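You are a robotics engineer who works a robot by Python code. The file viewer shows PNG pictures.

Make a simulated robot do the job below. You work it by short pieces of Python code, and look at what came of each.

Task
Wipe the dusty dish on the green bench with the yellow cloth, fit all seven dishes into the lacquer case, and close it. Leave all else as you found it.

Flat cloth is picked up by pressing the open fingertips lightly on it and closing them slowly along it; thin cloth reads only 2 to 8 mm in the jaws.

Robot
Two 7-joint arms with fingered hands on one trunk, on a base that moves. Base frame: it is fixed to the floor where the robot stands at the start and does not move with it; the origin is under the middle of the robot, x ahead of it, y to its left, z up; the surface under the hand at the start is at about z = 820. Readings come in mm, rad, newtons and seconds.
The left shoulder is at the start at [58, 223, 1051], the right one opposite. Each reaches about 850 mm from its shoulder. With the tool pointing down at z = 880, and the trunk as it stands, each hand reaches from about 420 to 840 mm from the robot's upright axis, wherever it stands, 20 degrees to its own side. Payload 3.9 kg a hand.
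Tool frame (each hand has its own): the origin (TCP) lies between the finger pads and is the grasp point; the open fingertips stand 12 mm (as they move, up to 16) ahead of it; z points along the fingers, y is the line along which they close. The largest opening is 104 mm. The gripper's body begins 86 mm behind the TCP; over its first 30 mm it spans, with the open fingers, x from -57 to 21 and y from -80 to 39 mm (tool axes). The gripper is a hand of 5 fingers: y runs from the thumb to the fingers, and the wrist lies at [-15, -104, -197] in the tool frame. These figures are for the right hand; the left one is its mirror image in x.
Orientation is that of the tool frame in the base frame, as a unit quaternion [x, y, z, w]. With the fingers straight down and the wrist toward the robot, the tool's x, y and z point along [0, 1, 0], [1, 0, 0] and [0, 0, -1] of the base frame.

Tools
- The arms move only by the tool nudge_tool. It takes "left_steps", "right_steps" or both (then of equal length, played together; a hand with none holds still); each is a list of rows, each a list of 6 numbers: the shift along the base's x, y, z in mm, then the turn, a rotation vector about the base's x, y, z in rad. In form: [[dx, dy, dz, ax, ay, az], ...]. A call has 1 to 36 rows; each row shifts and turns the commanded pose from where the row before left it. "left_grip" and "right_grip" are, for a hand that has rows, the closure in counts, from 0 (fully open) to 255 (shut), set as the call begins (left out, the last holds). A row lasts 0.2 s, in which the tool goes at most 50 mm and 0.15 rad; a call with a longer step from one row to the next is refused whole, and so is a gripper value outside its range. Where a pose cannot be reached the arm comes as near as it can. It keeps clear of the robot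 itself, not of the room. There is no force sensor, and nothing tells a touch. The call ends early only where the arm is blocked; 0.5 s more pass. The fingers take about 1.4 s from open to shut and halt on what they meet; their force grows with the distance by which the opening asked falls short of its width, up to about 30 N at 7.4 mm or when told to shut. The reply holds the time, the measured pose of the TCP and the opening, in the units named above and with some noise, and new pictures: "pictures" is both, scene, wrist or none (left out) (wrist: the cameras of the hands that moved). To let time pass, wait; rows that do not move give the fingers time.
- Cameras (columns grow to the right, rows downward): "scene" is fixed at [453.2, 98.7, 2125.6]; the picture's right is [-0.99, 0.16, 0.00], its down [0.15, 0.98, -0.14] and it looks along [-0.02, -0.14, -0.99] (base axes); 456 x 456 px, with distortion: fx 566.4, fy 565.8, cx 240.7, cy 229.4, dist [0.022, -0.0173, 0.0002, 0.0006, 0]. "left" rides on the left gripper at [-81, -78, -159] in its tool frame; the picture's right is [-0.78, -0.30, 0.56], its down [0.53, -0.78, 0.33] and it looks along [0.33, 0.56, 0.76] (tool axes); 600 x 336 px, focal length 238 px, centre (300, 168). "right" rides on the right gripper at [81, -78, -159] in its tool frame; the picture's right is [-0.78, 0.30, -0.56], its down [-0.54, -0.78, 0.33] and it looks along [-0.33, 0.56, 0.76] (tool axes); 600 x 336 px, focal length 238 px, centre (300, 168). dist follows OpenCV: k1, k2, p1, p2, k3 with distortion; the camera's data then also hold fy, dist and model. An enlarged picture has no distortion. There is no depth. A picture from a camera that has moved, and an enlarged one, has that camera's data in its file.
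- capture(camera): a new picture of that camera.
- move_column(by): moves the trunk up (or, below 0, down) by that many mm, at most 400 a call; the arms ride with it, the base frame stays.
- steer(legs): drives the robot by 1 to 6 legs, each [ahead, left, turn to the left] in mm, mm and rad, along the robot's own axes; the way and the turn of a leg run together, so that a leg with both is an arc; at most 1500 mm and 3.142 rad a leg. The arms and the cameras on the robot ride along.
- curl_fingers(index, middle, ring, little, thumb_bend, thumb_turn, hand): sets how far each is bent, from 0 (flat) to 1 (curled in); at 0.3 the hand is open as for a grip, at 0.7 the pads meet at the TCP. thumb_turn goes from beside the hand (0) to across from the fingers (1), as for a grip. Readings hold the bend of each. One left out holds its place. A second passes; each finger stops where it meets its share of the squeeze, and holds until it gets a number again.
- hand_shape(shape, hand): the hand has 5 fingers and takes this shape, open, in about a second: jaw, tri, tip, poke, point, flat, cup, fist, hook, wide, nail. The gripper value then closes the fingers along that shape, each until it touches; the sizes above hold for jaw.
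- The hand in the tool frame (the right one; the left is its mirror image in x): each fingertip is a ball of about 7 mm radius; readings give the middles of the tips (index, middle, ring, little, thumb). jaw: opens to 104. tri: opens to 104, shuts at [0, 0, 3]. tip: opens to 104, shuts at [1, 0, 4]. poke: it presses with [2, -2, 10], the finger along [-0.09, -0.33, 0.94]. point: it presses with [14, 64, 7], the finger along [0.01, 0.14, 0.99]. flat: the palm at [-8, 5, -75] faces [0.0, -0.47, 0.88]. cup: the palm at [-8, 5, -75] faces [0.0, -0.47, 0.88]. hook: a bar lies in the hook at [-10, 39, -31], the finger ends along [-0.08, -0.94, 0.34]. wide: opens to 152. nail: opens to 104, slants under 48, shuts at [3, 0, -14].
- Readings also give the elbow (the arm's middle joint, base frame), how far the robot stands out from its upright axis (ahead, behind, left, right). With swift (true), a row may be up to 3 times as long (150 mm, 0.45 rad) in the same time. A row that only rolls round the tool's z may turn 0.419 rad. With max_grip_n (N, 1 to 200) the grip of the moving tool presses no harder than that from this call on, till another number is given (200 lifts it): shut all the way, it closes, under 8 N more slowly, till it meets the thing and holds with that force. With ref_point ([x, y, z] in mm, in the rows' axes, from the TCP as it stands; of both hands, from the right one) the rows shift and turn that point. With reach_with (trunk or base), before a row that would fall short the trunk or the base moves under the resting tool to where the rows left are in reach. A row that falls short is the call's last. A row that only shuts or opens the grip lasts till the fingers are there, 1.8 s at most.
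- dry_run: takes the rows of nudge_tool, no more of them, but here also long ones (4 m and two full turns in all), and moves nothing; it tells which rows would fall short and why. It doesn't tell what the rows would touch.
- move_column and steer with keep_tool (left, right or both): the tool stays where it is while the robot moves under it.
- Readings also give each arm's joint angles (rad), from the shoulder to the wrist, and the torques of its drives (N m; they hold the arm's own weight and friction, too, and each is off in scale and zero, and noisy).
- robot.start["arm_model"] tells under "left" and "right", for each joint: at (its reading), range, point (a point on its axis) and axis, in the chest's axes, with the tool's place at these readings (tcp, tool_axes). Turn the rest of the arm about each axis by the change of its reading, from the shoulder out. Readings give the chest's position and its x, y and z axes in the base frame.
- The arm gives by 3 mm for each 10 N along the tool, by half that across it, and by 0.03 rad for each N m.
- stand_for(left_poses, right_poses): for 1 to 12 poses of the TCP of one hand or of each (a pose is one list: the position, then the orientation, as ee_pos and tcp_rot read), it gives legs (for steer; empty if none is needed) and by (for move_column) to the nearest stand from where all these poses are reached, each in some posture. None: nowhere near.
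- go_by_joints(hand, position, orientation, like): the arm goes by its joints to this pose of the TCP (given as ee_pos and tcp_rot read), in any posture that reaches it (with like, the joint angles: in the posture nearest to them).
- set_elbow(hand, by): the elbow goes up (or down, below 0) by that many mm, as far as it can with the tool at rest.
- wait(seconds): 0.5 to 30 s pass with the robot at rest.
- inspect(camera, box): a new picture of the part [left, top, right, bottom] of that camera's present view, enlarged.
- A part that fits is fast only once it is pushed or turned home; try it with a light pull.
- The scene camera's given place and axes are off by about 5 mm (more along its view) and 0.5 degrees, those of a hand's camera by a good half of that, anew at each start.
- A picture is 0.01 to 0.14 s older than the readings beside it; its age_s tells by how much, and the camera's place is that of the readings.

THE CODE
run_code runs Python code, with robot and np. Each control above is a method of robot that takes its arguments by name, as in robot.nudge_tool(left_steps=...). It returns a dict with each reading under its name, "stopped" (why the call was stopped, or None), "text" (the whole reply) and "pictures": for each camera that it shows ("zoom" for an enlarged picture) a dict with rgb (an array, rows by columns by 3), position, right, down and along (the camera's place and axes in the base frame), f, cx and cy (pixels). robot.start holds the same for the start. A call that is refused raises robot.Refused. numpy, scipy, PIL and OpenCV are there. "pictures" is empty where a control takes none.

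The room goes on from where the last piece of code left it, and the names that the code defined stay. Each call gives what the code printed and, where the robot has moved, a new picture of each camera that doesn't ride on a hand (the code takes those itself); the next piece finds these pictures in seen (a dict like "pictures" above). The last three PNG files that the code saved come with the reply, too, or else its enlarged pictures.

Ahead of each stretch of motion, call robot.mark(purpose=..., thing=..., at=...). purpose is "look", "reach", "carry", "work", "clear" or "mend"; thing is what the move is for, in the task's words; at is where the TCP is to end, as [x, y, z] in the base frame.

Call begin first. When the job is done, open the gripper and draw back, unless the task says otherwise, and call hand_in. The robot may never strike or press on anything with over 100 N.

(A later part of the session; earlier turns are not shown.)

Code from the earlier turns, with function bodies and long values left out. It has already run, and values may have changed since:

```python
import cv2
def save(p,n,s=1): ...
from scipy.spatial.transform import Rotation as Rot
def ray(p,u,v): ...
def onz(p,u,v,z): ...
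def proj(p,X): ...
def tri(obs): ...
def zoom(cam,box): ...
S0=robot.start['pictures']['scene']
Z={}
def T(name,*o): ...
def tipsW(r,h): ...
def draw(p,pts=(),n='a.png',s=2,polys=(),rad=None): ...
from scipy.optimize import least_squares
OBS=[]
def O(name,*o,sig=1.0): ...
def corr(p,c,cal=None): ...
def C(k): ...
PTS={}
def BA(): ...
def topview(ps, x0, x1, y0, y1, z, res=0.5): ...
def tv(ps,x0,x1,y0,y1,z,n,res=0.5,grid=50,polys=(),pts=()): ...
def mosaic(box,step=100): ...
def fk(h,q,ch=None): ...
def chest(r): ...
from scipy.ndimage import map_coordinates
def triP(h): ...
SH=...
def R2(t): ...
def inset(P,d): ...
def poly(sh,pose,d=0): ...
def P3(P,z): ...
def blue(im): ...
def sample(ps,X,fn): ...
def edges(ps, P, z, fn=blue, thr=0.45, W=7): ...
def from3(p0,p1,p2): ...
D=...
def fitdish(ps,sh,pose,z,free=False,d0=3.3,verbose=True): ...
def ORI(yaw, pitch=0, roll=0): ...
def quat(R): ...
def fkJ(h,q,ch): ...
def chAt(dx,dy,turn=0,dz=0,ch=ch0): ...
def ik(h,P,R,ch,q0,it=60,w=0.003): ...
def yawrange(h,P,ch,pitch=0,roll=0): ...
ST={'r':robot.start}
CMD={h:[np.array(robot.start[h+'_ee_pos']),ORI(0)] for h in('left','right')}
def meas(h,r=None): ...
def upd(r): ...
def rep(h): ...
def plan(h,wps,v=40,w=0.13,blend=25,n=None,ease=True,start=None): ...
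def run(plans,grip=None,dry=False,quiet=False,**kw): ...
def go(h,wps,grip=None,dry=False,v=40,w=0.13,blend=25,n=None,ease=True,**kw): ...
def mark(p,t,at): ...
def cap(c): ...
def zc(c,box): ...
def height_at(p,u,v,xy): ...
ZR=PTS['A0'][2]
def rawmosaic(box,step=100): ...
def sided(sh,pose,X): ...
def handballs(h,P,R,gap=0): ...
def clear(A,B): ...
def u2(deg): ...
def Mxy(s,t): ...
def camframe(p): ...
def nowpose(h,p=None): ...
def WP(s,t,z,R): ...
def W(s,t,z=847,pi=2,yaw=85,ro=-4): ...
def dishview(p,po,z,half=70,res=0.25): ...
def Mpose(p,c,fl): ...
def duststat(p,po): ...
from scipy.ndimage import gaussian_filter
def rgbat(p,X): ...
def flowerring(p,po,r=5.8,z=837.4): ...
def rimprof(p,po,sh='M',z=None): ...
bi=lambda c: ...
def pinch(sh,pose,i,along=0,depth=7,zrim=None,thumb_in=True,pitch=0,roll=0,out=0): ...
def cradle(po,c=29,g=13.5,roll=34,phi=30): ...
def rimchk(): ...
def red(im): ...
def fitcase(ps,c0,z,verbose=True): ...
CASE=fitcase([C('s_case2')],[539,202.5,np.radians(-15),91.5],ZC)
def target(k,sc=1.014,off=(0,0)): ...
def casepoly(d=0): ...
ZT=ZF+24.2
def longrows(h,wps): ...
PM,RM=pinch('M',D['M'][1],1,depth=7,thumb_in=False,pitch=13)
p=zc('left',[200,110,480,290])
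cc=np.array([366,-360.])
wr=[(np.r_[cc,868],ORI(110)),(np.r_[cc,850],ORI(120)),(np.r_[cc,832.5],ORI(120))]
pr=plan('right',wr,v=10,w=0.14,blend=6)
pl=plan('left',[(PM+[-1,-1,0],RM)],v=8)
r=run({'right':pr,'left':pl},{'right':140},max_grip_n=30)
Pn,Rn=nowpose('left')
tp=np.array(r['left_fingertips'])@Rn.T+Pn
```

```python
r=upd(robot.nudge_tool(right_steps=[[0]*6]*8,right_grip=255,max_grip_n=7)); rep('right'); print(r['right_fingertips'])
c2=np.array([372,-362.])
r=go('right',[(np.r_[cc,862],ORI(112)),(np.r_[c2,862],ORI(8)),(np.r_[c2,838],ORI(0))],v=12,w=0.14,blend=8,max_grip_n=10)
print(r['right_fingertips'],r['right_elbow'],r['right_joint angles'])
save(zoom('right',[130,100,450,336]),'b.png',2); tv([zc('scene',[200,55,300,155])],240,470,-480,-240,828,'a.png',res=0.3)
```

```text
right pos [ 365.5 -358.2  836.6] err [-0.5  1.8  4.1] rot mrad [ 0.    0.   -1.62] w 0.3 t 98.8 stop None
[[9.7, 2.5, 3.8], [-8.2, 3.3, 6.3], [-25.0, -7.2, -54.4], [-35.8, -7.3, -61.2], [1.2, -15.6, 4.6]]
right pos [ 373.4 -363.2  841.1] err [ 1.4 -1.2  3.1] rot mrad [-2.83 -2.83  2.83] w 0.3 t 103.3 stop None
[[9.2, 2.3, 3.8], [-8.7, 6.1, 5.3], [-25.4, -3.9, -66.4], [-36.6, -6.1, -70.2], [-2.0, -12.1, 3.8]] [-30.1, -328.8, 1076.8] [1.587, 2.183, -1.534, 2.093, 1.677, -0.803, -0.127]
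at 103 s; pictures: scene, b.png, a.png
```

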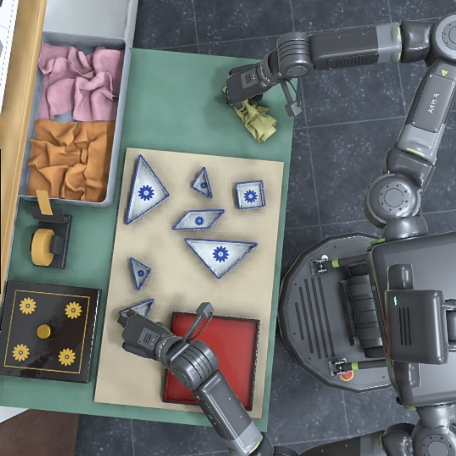

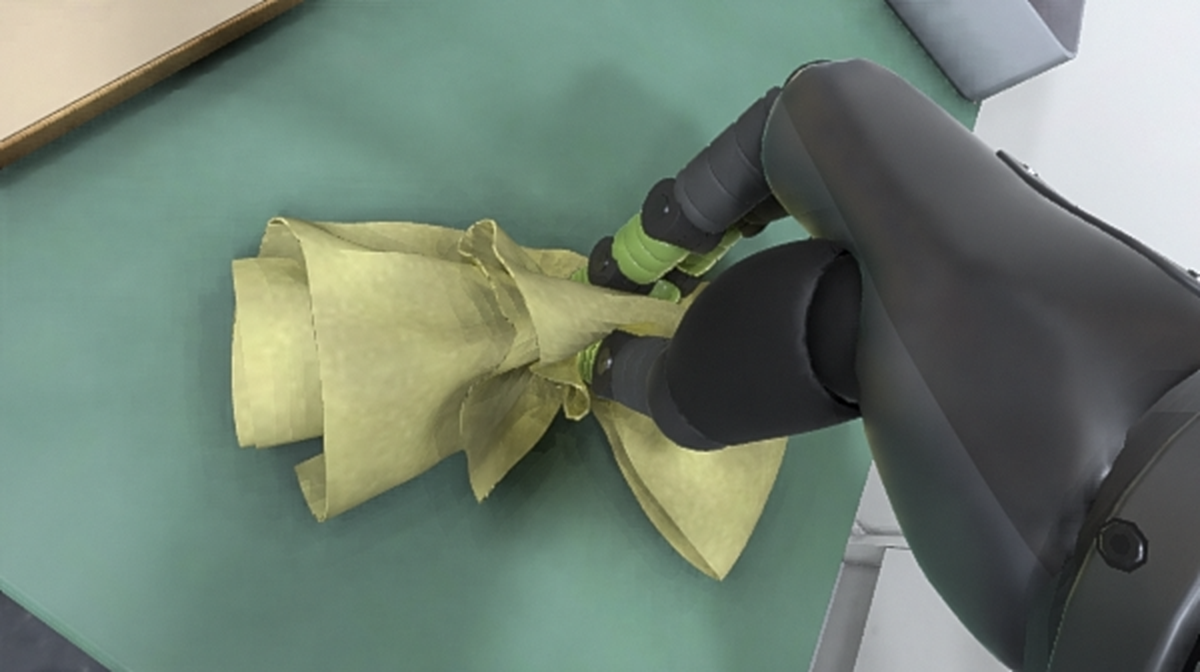

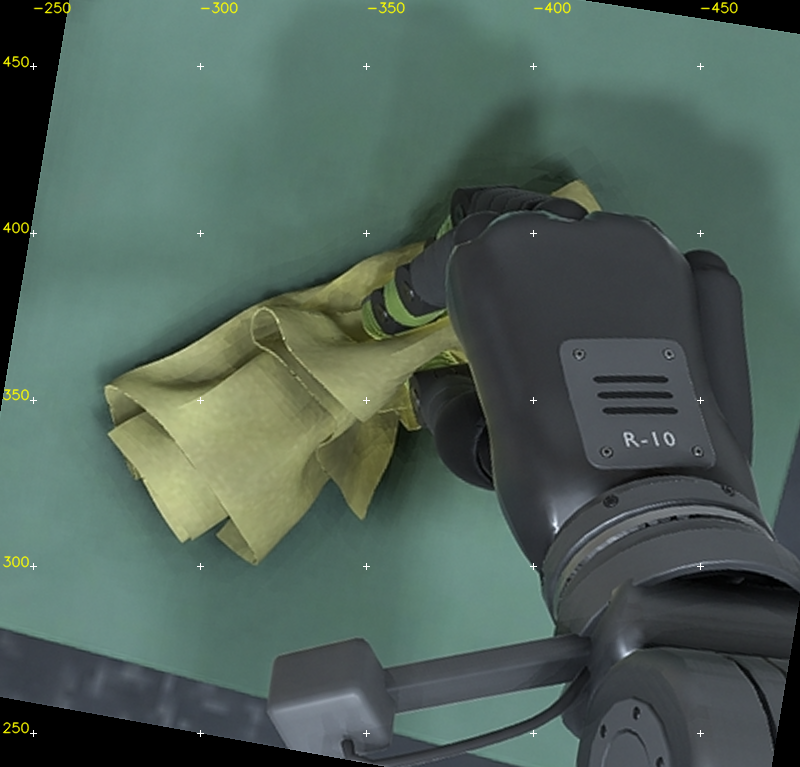

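```python
pr=plan('right',[(np.r_[c2+[2,0],837],ORI(-16))],v=5,w=0.1,n=5); pl=plan('left',[(CMD['left'][0]+[0,0,-2.5],None)],n=2,ease=False)
r=run({'right':pr,'left':pl},{'left':255},max_grip_n=30); print(r['left_fingertips'])
mark('clear','yellow cloth',[400,-280,915])
rows,end=plan('right',[(np.r_[c2+[2,0],880],ORI(-12)),(np.array([430,-230,925.]),ORI(35))],v=35,w=0.14,blend=25)
r=run({'right':([[0.]*6]*4+rows,end)},{'right':125}); print(r['right_elbow'],r['right_joint angles'],r['left_fingertips'])
tv([zc('scene',[200,55,300,155])],240,470,-480,-240,828,'a.png',res=0.3)
p=zc('left',[200,110,480,290]); draw(p,[],'b.png',polys=[P3(poly(*D['M'],1),ZR-1)])
```

```text
right pos [ 373.2 -362.7  838.9] err [-0.8 -0.7  1.9] rot mrad [-5.6   0.79  1.06] w 0.3 t 104.8 stop None
left pos [673.8  97.9 851.9] err [0.17 2.02 1.69] rot mrad [-3.32  0.22  2.68] w 0.0 t 104.8 stop None
[[-8.2, 5.9, 3.7], [10.3, 6.0, 2.7], [24.7, -7.4, -57.4], [36.3, -7.8, -63.6], [0.8, -6.5, 2.4]]
right pos [ 429.5 -229.   927.8] err [-0.5  1.   2.8] rot mrad [-0.85  2.7  -0.46] w 53.0 t 109.3 stop None
[63.4, -368.5, 1065.3] [1.614, 1.868, -1.192, 2.143, 1.946, -1.154, -0.333] [[-10.1, 4.6, 4.2], [8.3, 6.3, 2.5], [24.7, -4.6, -66.4], [36.5, -4.6, -70.2], [0.2, -7.3, 1.6]]
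at 109 s; pictures: scene, a.png, b.png
```

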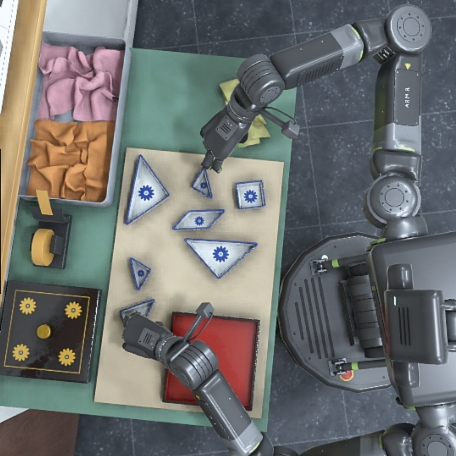

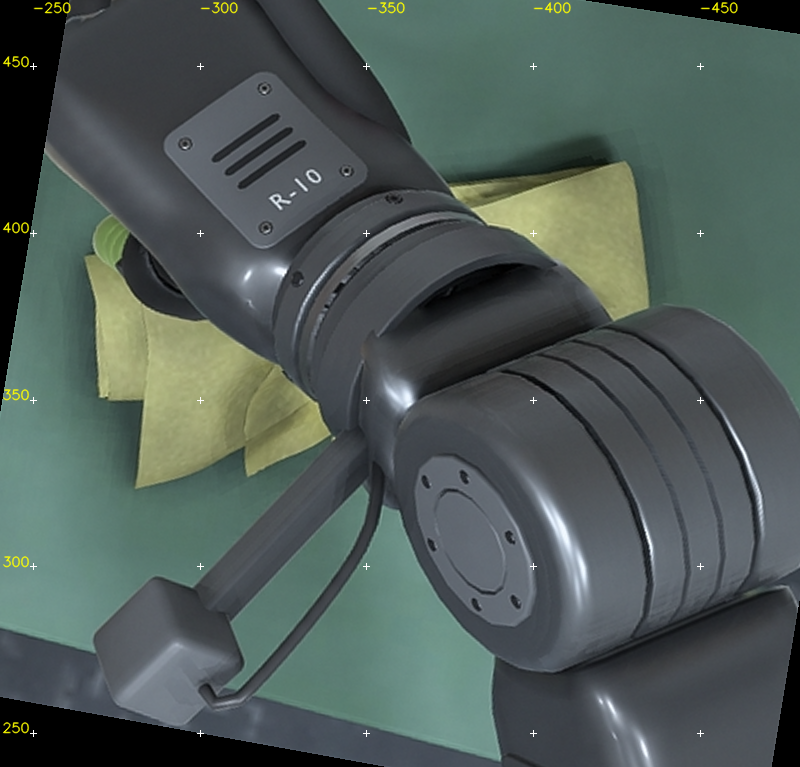

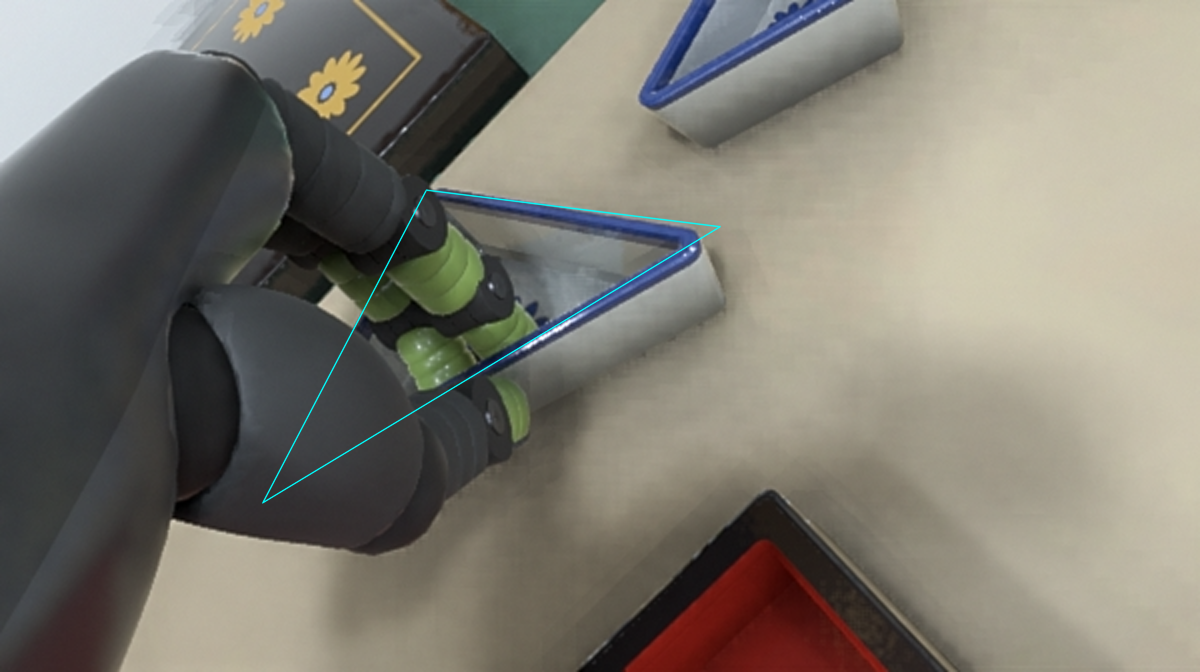

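```python
PROF=np.array([[2.5+1.5*np.cos(a),-1.5+1.5*np.sin(a)] for a in np.linspace(0,np.pi,9)]+[[1.15,-2.6],[4.3,-4.2]])
def pose6(po,z): return np.array([po[0],po[1],z]),Rot.from_euler('z',po[2]).as_matrix()
def sides(sh):
    P=SH[sh]; out=[]
    for i in range(len(P)):
        a,b=P[i],P[(i+1)%len(P)]; L=np.linalg.norm(b-a); e=(b-a)/L; out.append((np.r_[a,0],np.r_[e,0],np.array([-e[1],e[0],0]),L))
    return out
def band(p,sh,t,R,side,s):
    a,e,n,L=side; X=(a+s[:,None,None]*e+PROF[None,:,0:1]*n+PROF[None,:,1:2]*np.array([0,0,1.]))@R.T+t
    return proj(p,X)
def fit6(ps,sh,t,R,sig=(3,0.08),flat=False,W0=6,verbose=True,its=4):
    t0,R0_=t.copy(),R.copy(); SD=sides(sh); BI=[gaussian_filter(blue(p['rgb']),0.6) for p in ps]
    for it in range(its):
        obs=[]; Wd=[W0,max(W0/2,2),1.6,1.2,1.2][it]
        for ip,p in enumerate(ps):
            h,w=BI[ip].shape; k=p['f']/((t-p['position'])@p['along'])
            for isd,sd in enumerate(SD):
                s=np.arange(12,sd[3]-11.9,2.); q=band(p,sh,t,R,sd,s); c=q[:,4]; d=c[-1]-c[0]; nn=np.array([-d[1],d[0]])/np.linalg.norm(d)
                u=(q-c[:,None])@nn; keep=[]
                for j in range(len(s)):
                    lo,hi=u[j].min(),u[j].max(); ts=np.arange(lo-Wd*k-2,hi+Wd*k+2,0.25); xy=c[j]+ts[:,None]*nn-0.5
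                    if xy.min()<1 or xy[:,0].max()>w-2 or xy[:,1].max()>h-2: continue
                    v=map_coordinates(BI[ip],[xy[:,1],xy[:,0]],order=1); m=v>0.33
                    ed=np.diff(np.r_[0,m,0].astype(int)); A=np.where(ed==1)[0]; B=np.where(ed==-1)[0]-1; best=None
                    for a_,b_ in zip(A,B):
                        if a_==0 or b_==len(ts)-1 or v[a_:b_+1].max()<0.5: continue
                        wd=ts[b_]-ts[a_]
                        if not 0.62<wd/(hi-lo)<1.4: continue
                        off=abs((ts[a_]+ts[b_]-lo-hi)/2)
                        if best is None or off<best[0]: best=(off,ts[a_]-.12,ts[b_]+.12)
                    if best: keep.append((s[j],*(c[j]+best[1]*nn),*(c[j]+best[2]*nn),0.6 if u[j].argmin()>=9 else 0.3,0.6 if u[j].argmax()>=9 else 0.3))
                if len(keep)>=3: obs.append((ip,isd,nn,k,np.array(keep)))
        def un(x):
            if flat: return t0+[x[0],x[1],x[2]],Rot.from_rotvec([0,0,x[5]]).as_matrix()@R0_
            return t0+x[:3],Rot.from_rotvec(x[3:]).as_matrix()@R0_
        def f(x):
            tt,RR=un(x); r=[]
            for ip,isd,nn,k,K in obs:
                q=band(ps[ip],sh,tt,RR,SD[isd],K[:,0]); d=q[-1,4]-q[0,4]; n2=np.array([-d[1],d[0]])/np.linalg.norm(d); u=q@n2
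                r+=[(u.min(1)-K[:,1:3]@n2)/k/K[:,5],(u.max(1)-K[:,3:5]@n2)/k/K[:,6]]
            return np.concatenate(r+[x[:2]/sig[0]*3,x[2:3]/(0.02 if flat else sig[0])*3,x[3:]/sig[1]*3])
        x0=np.r_[t-t0,Rot.from_matrix(R@R0_.T).as_rotvec()]
        s_=least_squares(f,x0,loss='cauchy',f_scale=1.5,x_scale=[1,1,1,.02,.02,.02]); t,R=un(s_.x)
    if verbose: print(sh,'t',t,'yaw %.1f'%np.degrees(np.arctan2(R[1,0],R[0,0])),'tilt',np.degrees(R[:2,2]),'med %.2f'%np.median(np.abs(s_.fun)),[(o[0],o[1],len(o[4])) for o in obs])
    return t,R
def outline(sh,t,R,d=1.0,z=-1.2): return P3(inset(SH[sh],d),z)@R.T+t
for k,ks in(('Q',['s_B','r_q']),('A',['s_A','l_A']),('A',['s_A','r_A']),('S1',['s_B','r_A']),('B',['s_B1','r_B1']),('B',['r_B1']),('S2',['s_B1','l_M1']),('S2',['s_B1','r_case1'])):
    print(k,D[k][1][:2],np.degrees(D[k][1][2]).round(1),ks,end=' '); fit6([C(x) for x in ks],D[k][0],*pose6(D[k][1],ZR))
```

```text
Q [ 394.13 -146.49] -2.7 ['s_B', 'r_q'] Q t [ 394.11 -146.56  858.04] yaw -2.8 tilt [-0.3   0.52] med 0.54 [(0, 0, 20), (0, 1, 20), (0, 2, 20), (0, 3, 20), (1, 0, 5), (1, 3, 20)]
A [ 629.63 -194.17] 161.0 ['s_A', 'l_A'] L t [ 629.82 -194.49  856.34] yaw 161.0 tilt [-1.35  0.82] med 0.33 [(0, 0, 51), (0, 1, 78), (0, 2, 51), (1, 0, 50), (1, 1, 78), (1, 2, 51)]
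A [ 629.63 -194.17] 161.0 ['s_A', 'r_A'] L t [ 629.66 -194.32  857.51] yaw 161.0 tilt [-1.07  0.4 ] med 0.37 [(0, 0, 51), (0, 1, 78), (0, 2, 51), (1, 0, 32), (1, 1, 3)]
S1 [ 496.29 -189.38] 5.0 ['s_B', 'r_A'] S t [ 496.16 -189.57  857.  ] yaw 5.2 tilt [-1.66 -0.63] med 0.40 [(0, 0, 20), (0, 1, 33), (0, 2, 19), (1, 0, 19), (1, 1, 23), (1, 2, 19)]
B [483.37 -26.21] 76.8 ['s_B1', 'r_B1'] L t [483.16 -26.17 857.59] yaw 76.9 tilt [ 0.13 -0.51] med 0.51 [(0, 0, 52), (0, 1, 78), (0, 2, 51), (1, 0, 50), (1, 1, 75), (1, 2, 28)]
B [483.37 -26.21] 76.8 ['r_B1'] L t [482.75 -25.7  856.06] yaw 76.6 tilt [-1.73 -0.79] med 0.35 [(0, 0, 50), (0, 1, 76), (0, 2, 27)]
S2 [667.83 -12.97] -175.1 ['s_B1', 'l_M1'] S t [667.72 -12.81 859.9 ] yaw -175.1 tilt [-1.86  0.33] med 0.43 [(0, 0, 20), (0, 1, 32), (0, 2, 18), (1, 0, 19), (1, 1, 33), (1, 2, 20)]
S2 [667.83 -12.97] -175.1 ['s_B1', 'r_case1'] S t [668.06 -12.99 857.75] yaw -175.2 tilt [-0.16  0.6 ] med 0.41 [(0, 0, 20), (0, 1, 32), (0, 2, 18), (1, 0, 16), (1, 1, 21), (1, 2, 17)]
at 109 s; pictures: none, as the robot has not moved
```

```python
HELD={}
def views(h,sh,t,R,scene=True,other=False):
    ps=[]; O_=outline(sh,t,R,-8)
    for c in [h]+(['scene'] if scene else [])+(['left' if h=='right' else 'right'] if other else []):
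        full=cap(c); q=proj(full,O_); H_,W_=full['rgb'].shape[:2]
        lo=np.clip(q.min(0),0,[W_-20,H_-20]); hi=np.clip(q.max(0),20,[W_,H_])
        if c=='scene': m=(lo+hi)/2; s=max(76,(hi-lo).max())/2; lo,hi=m-s,m+s
        ps.append(zc(c,[lo[0],lo[1],hi[0],hi[1]]))
    return ps
def seeheld(h,k,t=None,R=None,show=True,sig=(2,0.08),W0=5,other=False):
    Pn,Rn=nowpose(h); sh=D[k][0]
    if t is None: t,R=Pn+Rn@HELD[h][0],Rn@HELD[h][1]
    ps=views(h,sh,t,R,other=other); t,R=fit6(ps,sh,t,R,sig=sig,W0=W0); HELD[h]=(Rn.T@(t-Pn),Rn.T@R)
    if show:
        for p,n in zip(ps,'abc'): draw(p,[],n+'.png',s=2 if n=='a' else 1.5,polys=[outline(sh,t,R)])
    return t,R
def handfor(h,t,R):
    Rh=R@HELD[h][1].T; return t-Rh@HELD[h][0],Rh
seeheld('left','M',*pose6(D['M'][1],ZR),show=False,sig=(1.5,0.02))
Pt,Rt=handfor('left',*pose6(target('M'),ZT+30)); P0_,R0_=CMD['left']
pl=plan('left',[(P0_+[0,0,48],R0_),(Pt+[0,0,10],Rt),(Pt,Rt)],v=18,w=0.09,blend=12)
PB,RB=pinch('L',D['B'][1],0,along=-18,pitch=-8,depth=7.5)
pr=plan('right',[(PB+[0,-25,62],RB),(PB+[0,0,32],RB)],v=36,w=0.14,blend=25)
run({'left':pl,'right':pr},dry=True)
mark('carry','wiped dish',Pt-[0,0,30])
r=run({'left':pl,'right':pr},{'right':200}); print(r['left_fingertips'],r['right_fingertips'],r['right_elbow'],r['right_joint angles'],r['left_elbow'])
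t,R=seeheld('left','M'); print(target('M')[:2],np.degrees(target('M')[2]),ZT+30)
```

```text
M t [689.8   85.91 856.19] yaw -34.9 tilt [-2.17  0.49] med 0.38 [(0, 1, 14), (0, 2, 22), (1, 0, 6), (1, 1, 19), (1, 2, 34)]
14 rows: every row is in reach
left fingertips at the last pose, as now bent (base frame): [[569.0, 137.0, 886.0], [584.0, 145.0, 887.0], [587.0, 174.0, 953.0], [596.0, 182.0, 956.0], [570.0, 152.0, 886.0]]
right fingertips at the last pose, as now bent (base frame): [[436.0, 30.0, 877.0], [451.0, 39.0, 877.0], [482.0, 20.0, 941.0], [492.0, 26.0, 948.0], [480.0, -23.0, 888.0]]
left pos [572.9 148.5 889.3] err [-0.45  3.78  1.64] rot mrad [2.72 6.73 1.99] w 0.0 t 112.6 stop None
right pos [459.5   6.  888.8] err [-2.4  -0.9   4.53] rot mrad [-3.53  5.55  0.71] w 21.7 t 112.6 stop None
[[-8.4, 6.5, 4.5], [8.3, 6.3, 2.5], [24.7, -4.6, -66.4], [36.5, -4.6, -70.2], [0.2, -7.3, 1.6]] [[8.9, 17.9, 3.8], [-9.2, 17.9, 3.9], [-24.7, -6.4, -54.7], [-35.3, -7.3, -62.3], [0.4, -19.2, 3.3]] [349.7, -298.4, 1035.4] [1.632, 0.922, -1.274, 1.997, 2.035, -1.531, -1.014] [411.8, 527.8, 926.4]
M t [583.89 131.   892.02] yaw -58.8 tilt [0.97 0.14] med 0.29 [(0, 1, 20), (0, 2, 26), (1, 0, 8), (1, 1, 20), (1, 2, 34)]
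[582.4  127.96] -59.98198764752534 892.2
at 113 s; pictures: scene, a.png, b.png
```

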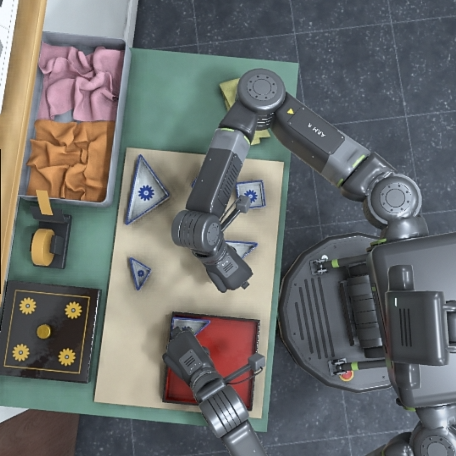

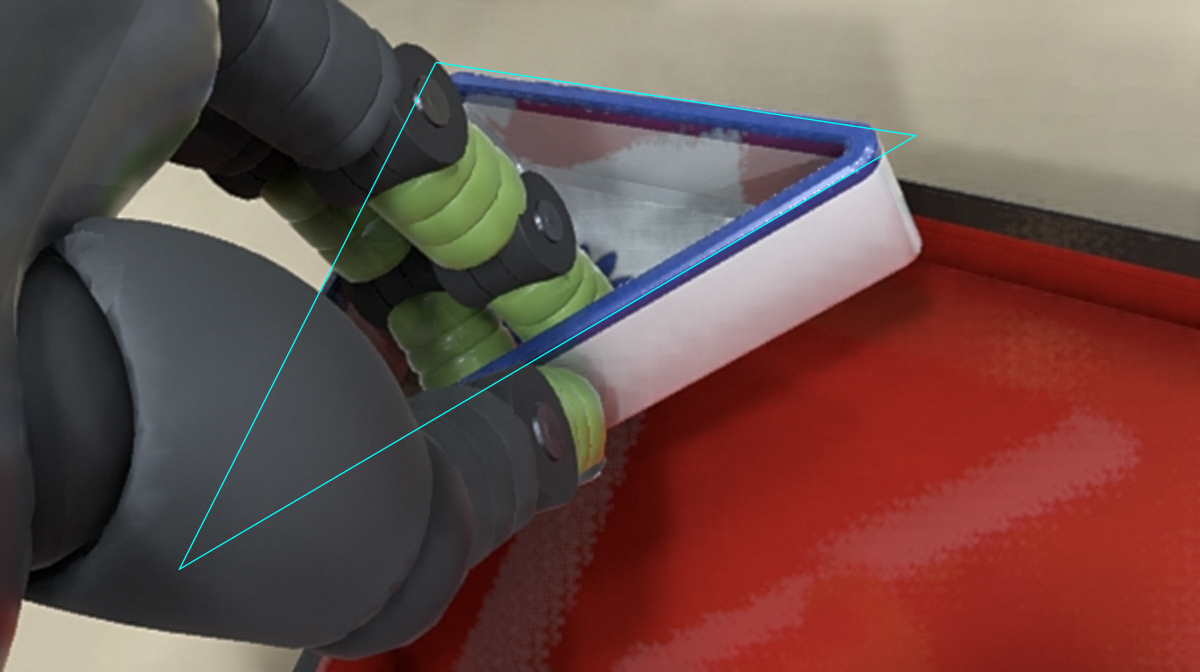

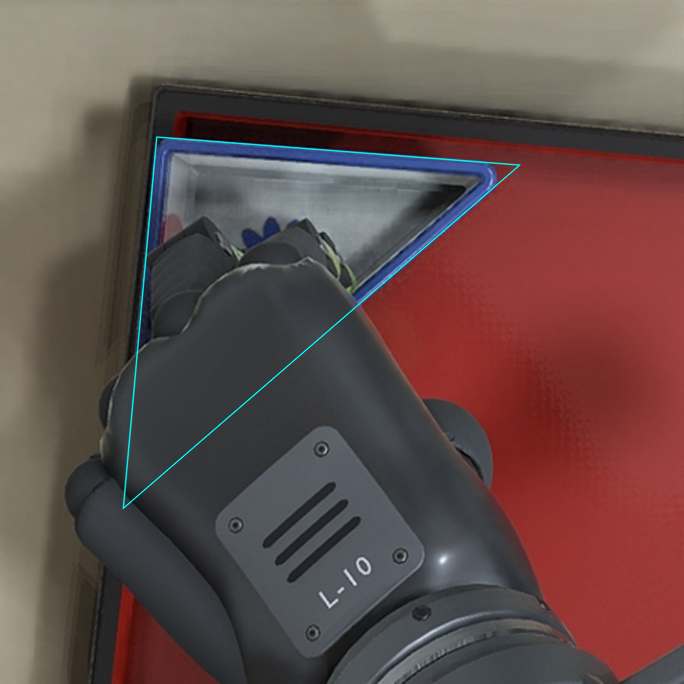

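```python
def delta(h,t,R,tt,Rt,level=1.0):
    # command pose that moves the held dish from (t,R) to (tt,Rt)
    rv=Rot.from_matrix(Rt@R.T).as_rotvec(); rv[:2]*=level; dR=Rot.from_rotvec(rv).as_matrix(); P,Rc=CMD[h]
    return tt+dR@(P-t),dR@Rc
tt,Rt=pose6(target('M'),860.3); P1,R1=delta('left',t,R,tt,Rt,0.5)
r=go('left',[(P1+[0,0,20],R1),(P1,R1)],v=7,blend=4)
print(nowpose('left')[0]-P1); t,R=seeheld('left','M'); print(tt)
```

```text
left pos [571.5 143.8 858.5] err [-0.68  1.89  2.63] rot mrad [-0.77  2.51  7.28] w 0.0 t 114.5 stop None
[1.18 0.53 1.74]
M t [581.11 127.47 864.77] yaw -59.1 tilt [-0.7   1.26] med 0.34 [(0, 1, 18), (0, 2, 17), (1, 0, 6), (1, 1, 19), (1, 2, 34)]
[582.4  127.96 860.3 ]
at 114 s; pictures: scene, a.png, b.png
```

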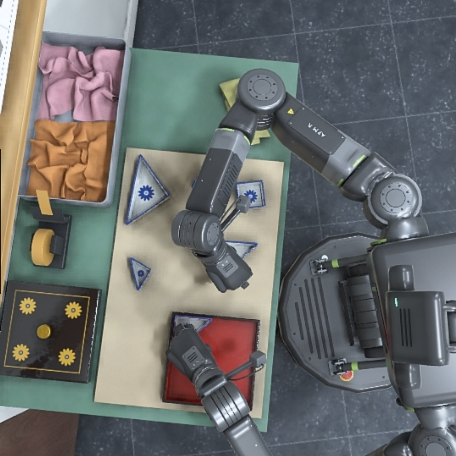

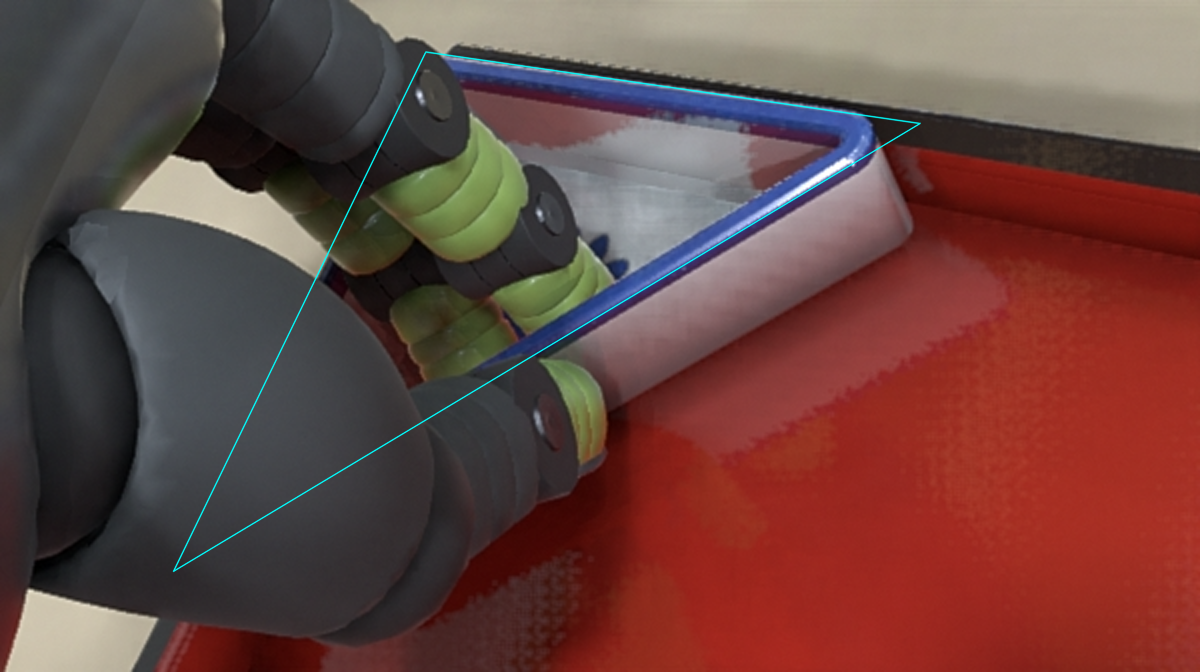

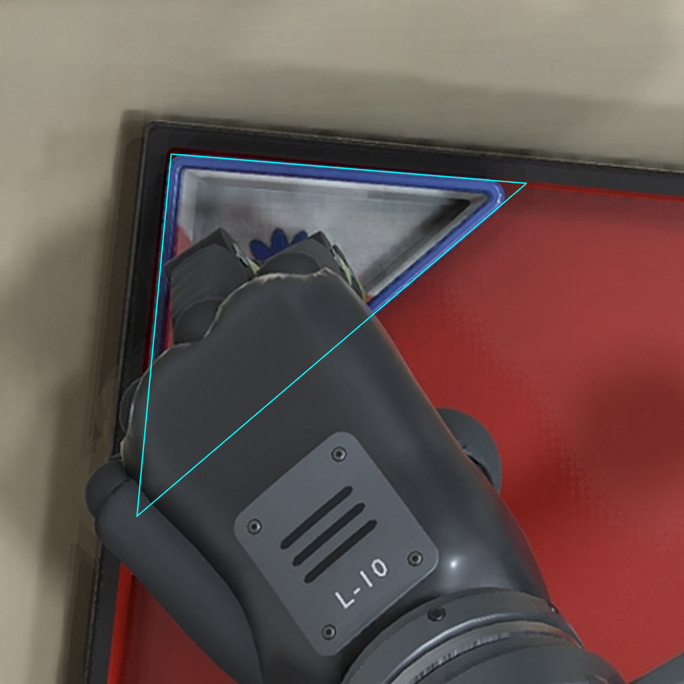

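```python
Pn0=nowpose('left')[0]
r=go('left',[(CMD['left'][0]+[1.2,0.4,-2.2],Rot.from_euler('z',-0.7,degrees=True).as_matrix()@CMD['left'][1])],v=3,ease=False)
print(nowpose('left')[0]-Pn0,r['left_fingertips'],r['left_joint torques']); t,R=seeheld('left','M'); print(HELD['left'][0])
```

```text
left pos [571.9 144.2 858.4] err [-1.48  1.89  4.73] rot mrad [-1.42 -1.57  1.32] w 0.0 t 114.9 stop None
[-0.62  1.13  0.03] [[-9.2, 5.3, 4.8], [8.3, 6.3, 2.5], [24.7, -4.6, -66.4], [36.5, -4.6, -70.2], [-1.0, -6.8, 2.2]] [12.53, 1.57, 4.67, 1.32, -0.51, 0.12, -0.01]
M t [581.23 127.51 863.22] yaw -59.2 tilt [-1.11  1.82] med 0.35 [(0, 1, 17), (0, 2, 21), (1, 0, 5), (1, 1, 19), (1, 2, 34)]
[-0.71 18.9  -1.85]
at 115 s; pictures: scene, a.png, b.png
```

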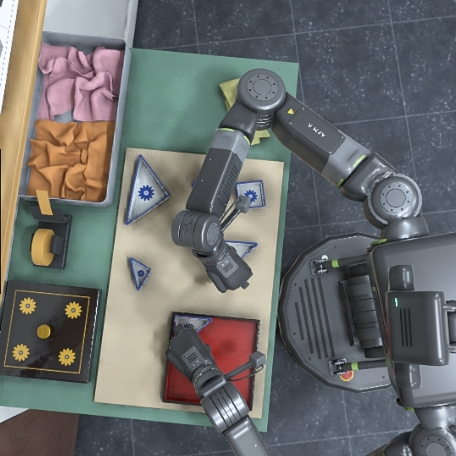

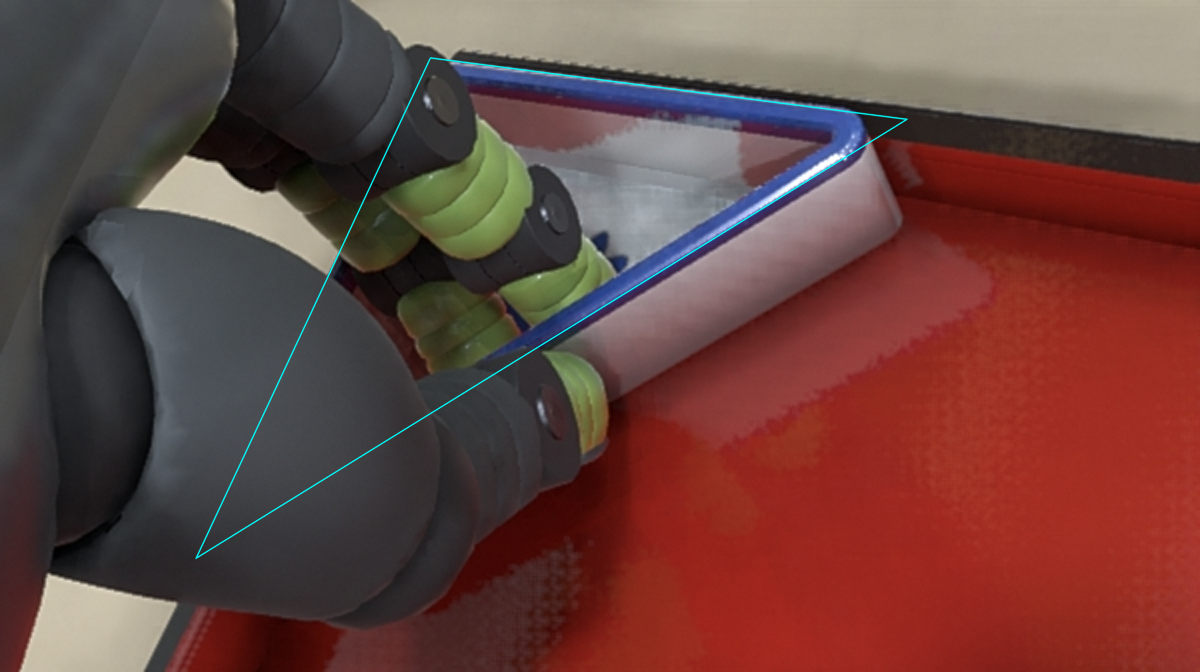

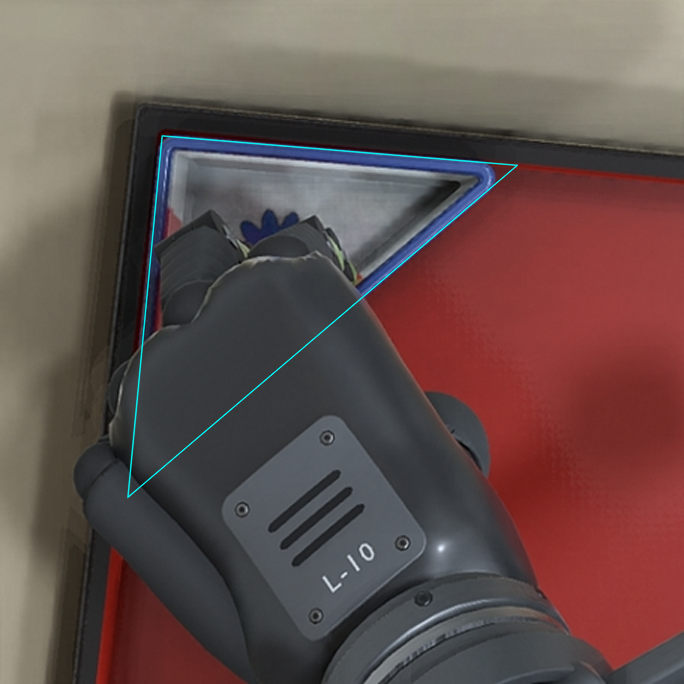

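```python
ZT=862.7
Pn,Rn=nowpose('right'); e=Pn-CMD['right'][0]; print('right off',e)
p=views('right','L',*pose6(D['B'][1],ZR),scene=False); fit6(p,'L',*pose6(D['B'][1],ZR),flat=True)
P0_,R0_=CMD['left']; PARK=(np.array([625,405,945.]),ORI(-72,8))
rows,end=plan('left',[(P0_+[0,0,55],R0_),PARK],v=38,blend=25)
pl=([[0.]*6,[0,0,1.,0,0,0],[0,0,1.,0,0,0]]+rows,(end[0]+[0,0,2],end[1]))
pr=plan('right',[(PB-e*[.7,.7,1],RB)],v=7)
run({'left':pl,'right':pr},dry=True)
mark('clear','wiped dish',PARK[0])
r=run({'left':pl,'right':pr},{'left':215}); print(r['left_elbow'],r['right_elbow'])
Pn,Rn=nowpose('right'); tp=np.array(r['right_fingertips'])@Rn.T+Pn; print(Pn-PB)
for t in tp[[0,1,4]]: print(t,sided(*D['B'],t))
def placed(k,po=None,show='a.png',cams=('left',)):
    sh=D[k][0]; po=target(k) if po is None else po; t,R=pose6(po,ZT)
    c=proj(corr(S0,'s'),t); s=38 if sh!='L' else 46; ps=[zc('scene',[c[0]-s,c[1]-s,c[0]+s,c[1]+s])]
    t,R=fit6(ps,sh,t,R,flat=True,W0=2.5); po=np.r_[t[:2],np.arctan2(R[1,0],R[0,0])]; D[k]=(sh,po); g=target(k)
    print(k,'off (case axes)',R2(-CASE[2])@(po[:2]-g[:2]),'deg %.2f'%((np.degrees(po[2]-g[2])+180)%360-180))
    if show: draw(ps[0],[],show,polys=[outline(sh,t,R)])
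placed('M'); save(cap('left'),'b.png',2); save(zoom('right',[100,80,420,300]),'c.png',2)
```

```text
right off [-3.03 -0.98  3.27]
L t [480.94 -27.09 856.5 ] yaw 76.7 tilt [0. 0.] med 0.27 [(0, 0, 30), (0, 1, 62), (0, 2, 9)]
14 rows: every row is in reach
left fingertips at the last pose, as now bent (base frame): [[618.0, 398.0, 944.0], [634.0, 403.0, 946.0], [645.0, 427.0, 1013.0], [656.0, 432.0, 1017.0], [622.0, 413.0, 946.0]]
right fingertips at the last pose, as now bent (base frame): [[447.0, 17.0, 844.0], [462.0, 27.0, 844.0], [484.0, 21.0, 906.0], [494.0, 27.0, 913.0], [474.0, -9.0, 850.0]]
left pos [624.2 405.4 948.2] err [-0.8  0.4  1.2] rot mrad [-2.2  -0.39  1.94] w 17.2 t 118.8 stop None
right pos [463.9   8.3 851.7] err [-0.12  0.72  2.71] rot mrad [-3.36  5.45 -1.75] w 21.7 t 118.8 stop None
[352.5, 633.3, 976.7] [349.1, -299.7, 1019.5]
[ 0.21  1.39 -1.9 ]
[445.46  18.24 844.22] [-15.33  64.64  51.19]
[460.87  27.74 844.  ] [-15.27  77.4   33.09]
[472.    -8.49 849.71] [21.38 44.66 42.75]
M t [582.15 128.14 862.7 ] yaw -59.4 tilt [0. 0.] med 0.64 [(0, 0, 34), (0, 1, 51), (0, 2, 34)]
M off (case axes) [-0.29  0.11] deg 0.60
at 119 s; pictures: scene, a.png, b.png, c.png
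```

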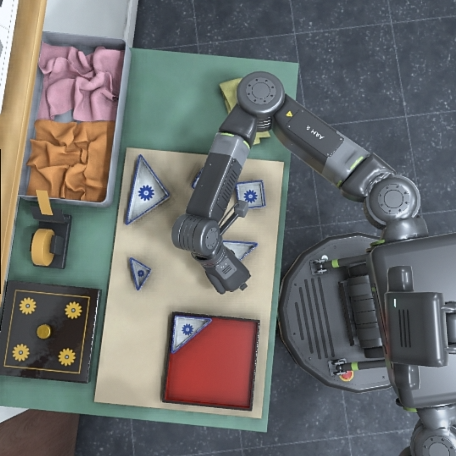

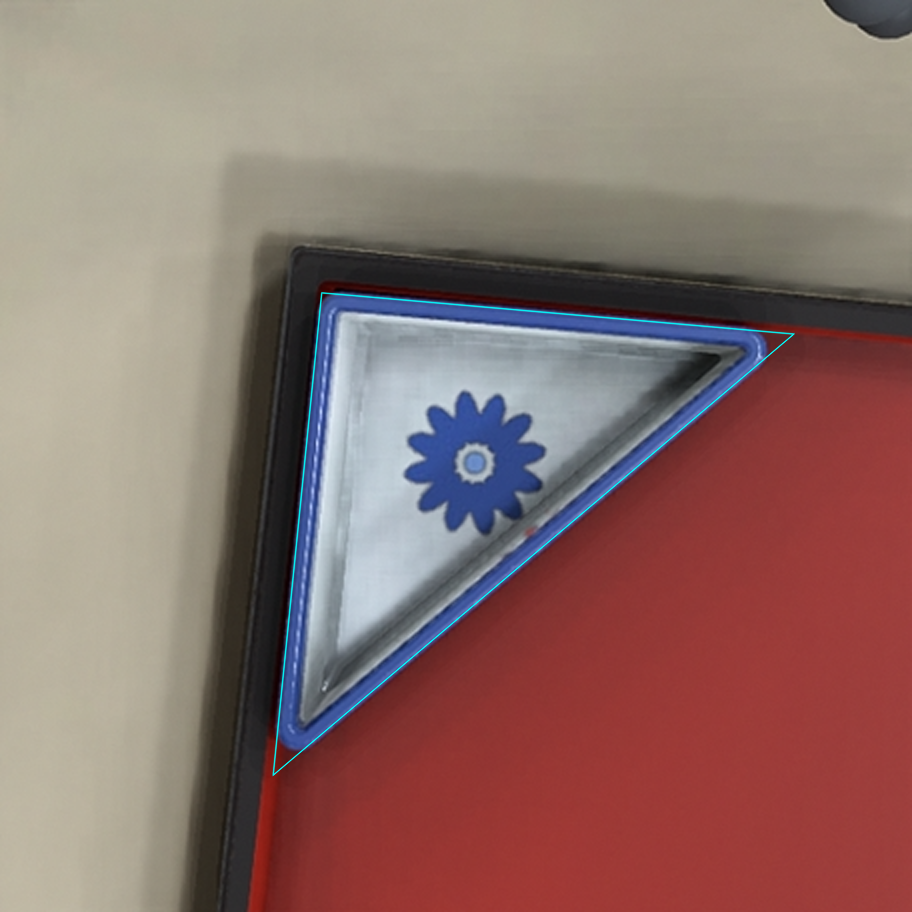

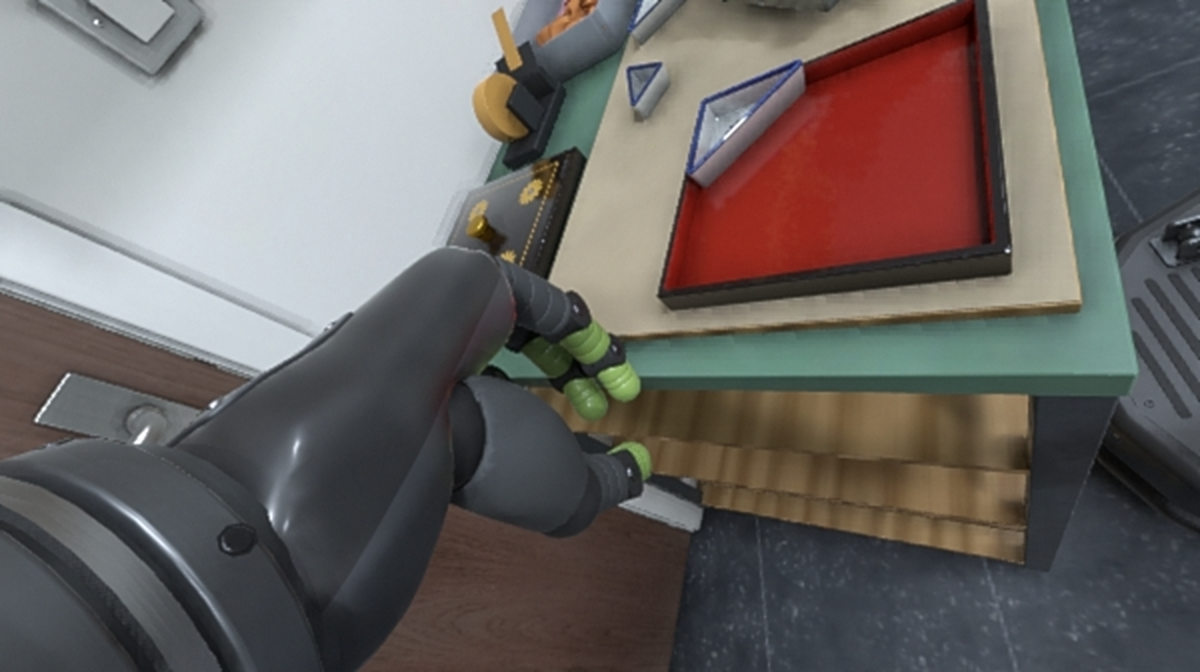

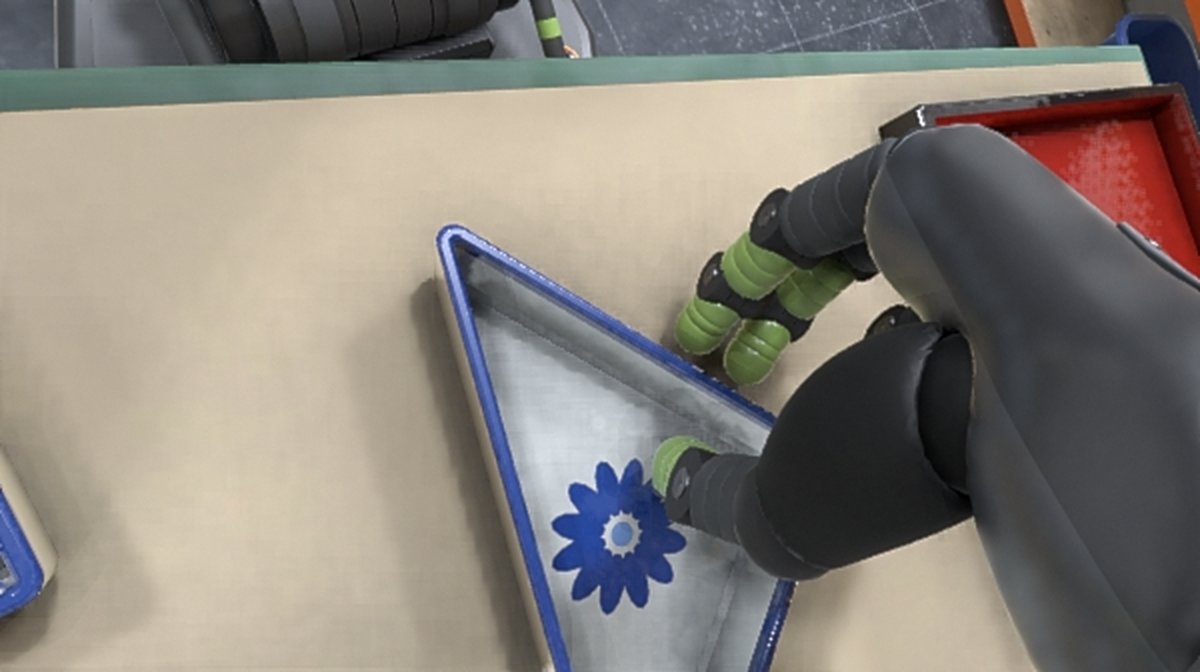

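```python
def flowerpx(p,X):
    q=proj(p,X); k=p['f']/((X-p['position'])@p['along']); im=gaussian_filter(p['rgb'].astype(float),(0.7,0.7,0))
    b=blue(im); L=im.sum(-1)/3; yy,xx=np.mgrid[:b.shape[0],:b.shape[1]]; near=(xx-q[0])**2+(yy-q[1])**2<(8*k)**2
    dark=(b>0.85)&near; thr=np.median(L[dark])*1.35
    n,lab,st,cen=cv2.connectedComponentsWithStats(((b>0.33)&(L>thr)&near).astype(np.uint8))
    best=max(range(1,n),key=lambda i:(st[i,4]/(st[i,2]*st[i,3])>0.55)*st[i,4]); return cen[best]+0.5,q
def addflower(name,cam,key,rad=22):
    full=cap(cam); q=proj(full,PTS[name]); Z[key]=zoom(cam,[q[0]-50,q[1]-28,q[0]+50,q[1]+28])
    c,q=flowerpx(C(key),PTS[name]); print(name,c,'predicted',q); OBS.append((name,key,c[0],c[1],2.0))
addflower('Bfl','right','r_fB')
res=BA(); print(PTS['Bfl'],PTS['A0'],PTS['Cin'])
mark('reach','large dish',PB)
r=upd(robot.nudge_tool(right_steps=[[0]*6],right_grip=255,max_grip_n=200)); rep('right'); print(r['right_fingertips'])
```

```text
Bfl [288.53 154.9 ] predicted [304.72 172.18]
s [-2.    1.53  9.04] [-5.68  0.19  8.53] sd [3.04 3.15 1.24] [2.42 2.4  1.03]
l [-3.    0.17 -0.69] [1.82 0.7  3.63] sd [0.63 0.63 0.72] [1.94 1.9  1.19]
r [ 0.3   1.09 -2.37] [ 2.07 -1.1   6.21] sd [0.6  0.53 0.65] [1.65 2.21 1.45]
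rms 0.562926875408178 [(('M1', 'l_dust'), array([-0.29, -2.08])), (('tr4', 'r_f2'), array([ 0.69, -2.26]))]
[481.4  -26.68 837.84] [ 575.89 -176.13  857.06] [602.75  90.09 854.76]
right pos [464.2   6.9 850.7] err [ 0.18 -0.68  1.71] rot mrad [-2.81  3.53 -1.62] w 0.0 t 120.5 stop None
[[7.6, 6.5, 2.9], [-8.7, 5.2, 3.2], [-25.3, -7.1, -60.5], [-35.9, -8.8, -66.3], [-0.3, -6.6, 1.6]]
at 121 s; pictures: scene, 273_zoom.png
```

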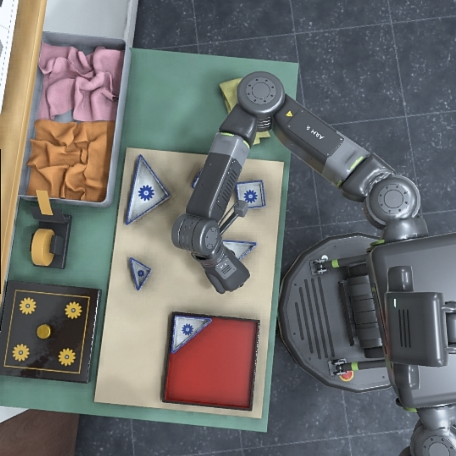

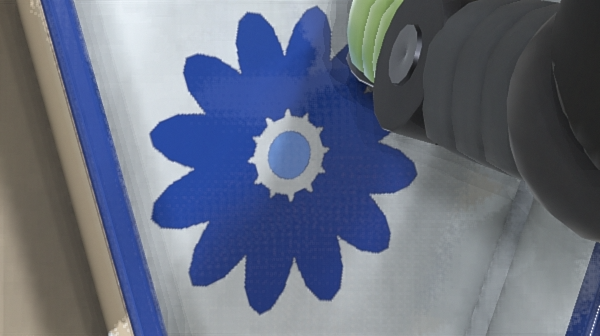

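```python
ZR=PTS['A0'][2]; ZC=PTS['Cin'][2]; ZB=PTS['board'][2]; ZT=ZR+6.2; print(ZR,ZC,ZB,ZT)
CASE=fitcase([C('s_case2')],CASE,ZC)
def refit(k,ps):
    t,R=fit6(ps,D[k][0],*pose6(D[k][1],ZR),flat=True,W0=3); D[k]=(D[k][0],np.r_[t[:2],np.arctan2(R[1,0],R[0,0])])
for k,s in(('A','s_A'),('S1','s_B'),('Q','s_B'),('P','s_B1'),('B','s_B1'),('S2','s_B1')): refit(k,[C(s)])
placed('M',show=None)
seeheld('right','B',*pose6(D['B'][1],ZR),show=False,sig=(1.5,0.02)); H0=HELD['right']
P0_,R0_=CMD['right']
mark('carry','large dish',handfor('right',*pose6(target('B'),ZT))[0])
r=go('right',[(P0_+[0,0,48],R0_)],v=14); print(r['right_fingertips'])
t,R=seeheld('right','B',sig=(2,0.12),W0=7)
```

```text
857.0554548483935 854.7584327698819 832.8045284103187 863.2554548483936
case [537.97 201.92] ang -14.96 half 91.85 rms 0.01 [53 48 57 57]
L t [ 628.63 -194.69  857.06] yaw 161.0 tilt [0. 0.] med 0.51 [(0, 0, 51), (0, 1, 78), (0, 2, 51)]
S t [ 495.17 -190.22  857.06] yaw 5.2 tilt [0. 0.] med 0.40 [(0, 0, 20), (0, 1, 33), (0, 2, 19)]
Q t [ 392.87 -147.26  857.06] yaw -2.8 tilt [0. 0.] med 0.56 [(0, 0, 20), (0, 1, 20), (0, 2, 20), (0, 3, 20)]
P t [ 517.92 -110.04  857.06] yaw -7.3 tilt [0. 0.] med 0.52 [(0, 0, 15), (0, 1, 20), (0, 2, 33), (0, 3, 14)]
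L t [482.16 -26.7  857.06] yaw 76.9 tilt [0. 0.] med 0.50 [(0, 0, 52), (0, 1, 78), (0, 2, 51)]
S t [666.87 -13.5  857.06] yaw -175.0 tilt [0. 0.] med 0.53 [(0, 0, 20), (0, 1, 33), (0, 2, 18)]
M t [580.77 127.66 863.26] yaw -59.4 tilt [0. 0.] med 0.51 [(0, 0, 34), (0, 1, 51), (0, 2, 34)]
M off (case axes) [-0.32  0.15] deg 0.60
L t [482.72 -28.94 856.03] yaw 76.1 tilt [ 0.26 -3.51] med 0.28 [(0, 0, 24), (0, 1, 55), (0, 2, 4), (1, 0, 25), (1, 1, 37)]
right pos [463.7   7.5 898.3] err [-0.32 -0.08  1.31] rot mrad [-1.61  6.1   0.75] w 0.0 t 122.1 stop None
[[8.9, 5.1, 3.7], [-8.7, 5.2, 3.2], [-25.0, -4.2, -65.8], [-37.0, -5.1, -70.0], [0.2, -6.4, 2.8]]
L t [484.18 -28.08 904.83] yaw 77.9 tilt [ 1.28 -1.7 ] med 0.27 [(0, 0, 31), (0, 1, 58), (1, 0, 25), (1, 1, 36)]
at 122 s; pictures: scene, a.png, b.png
```

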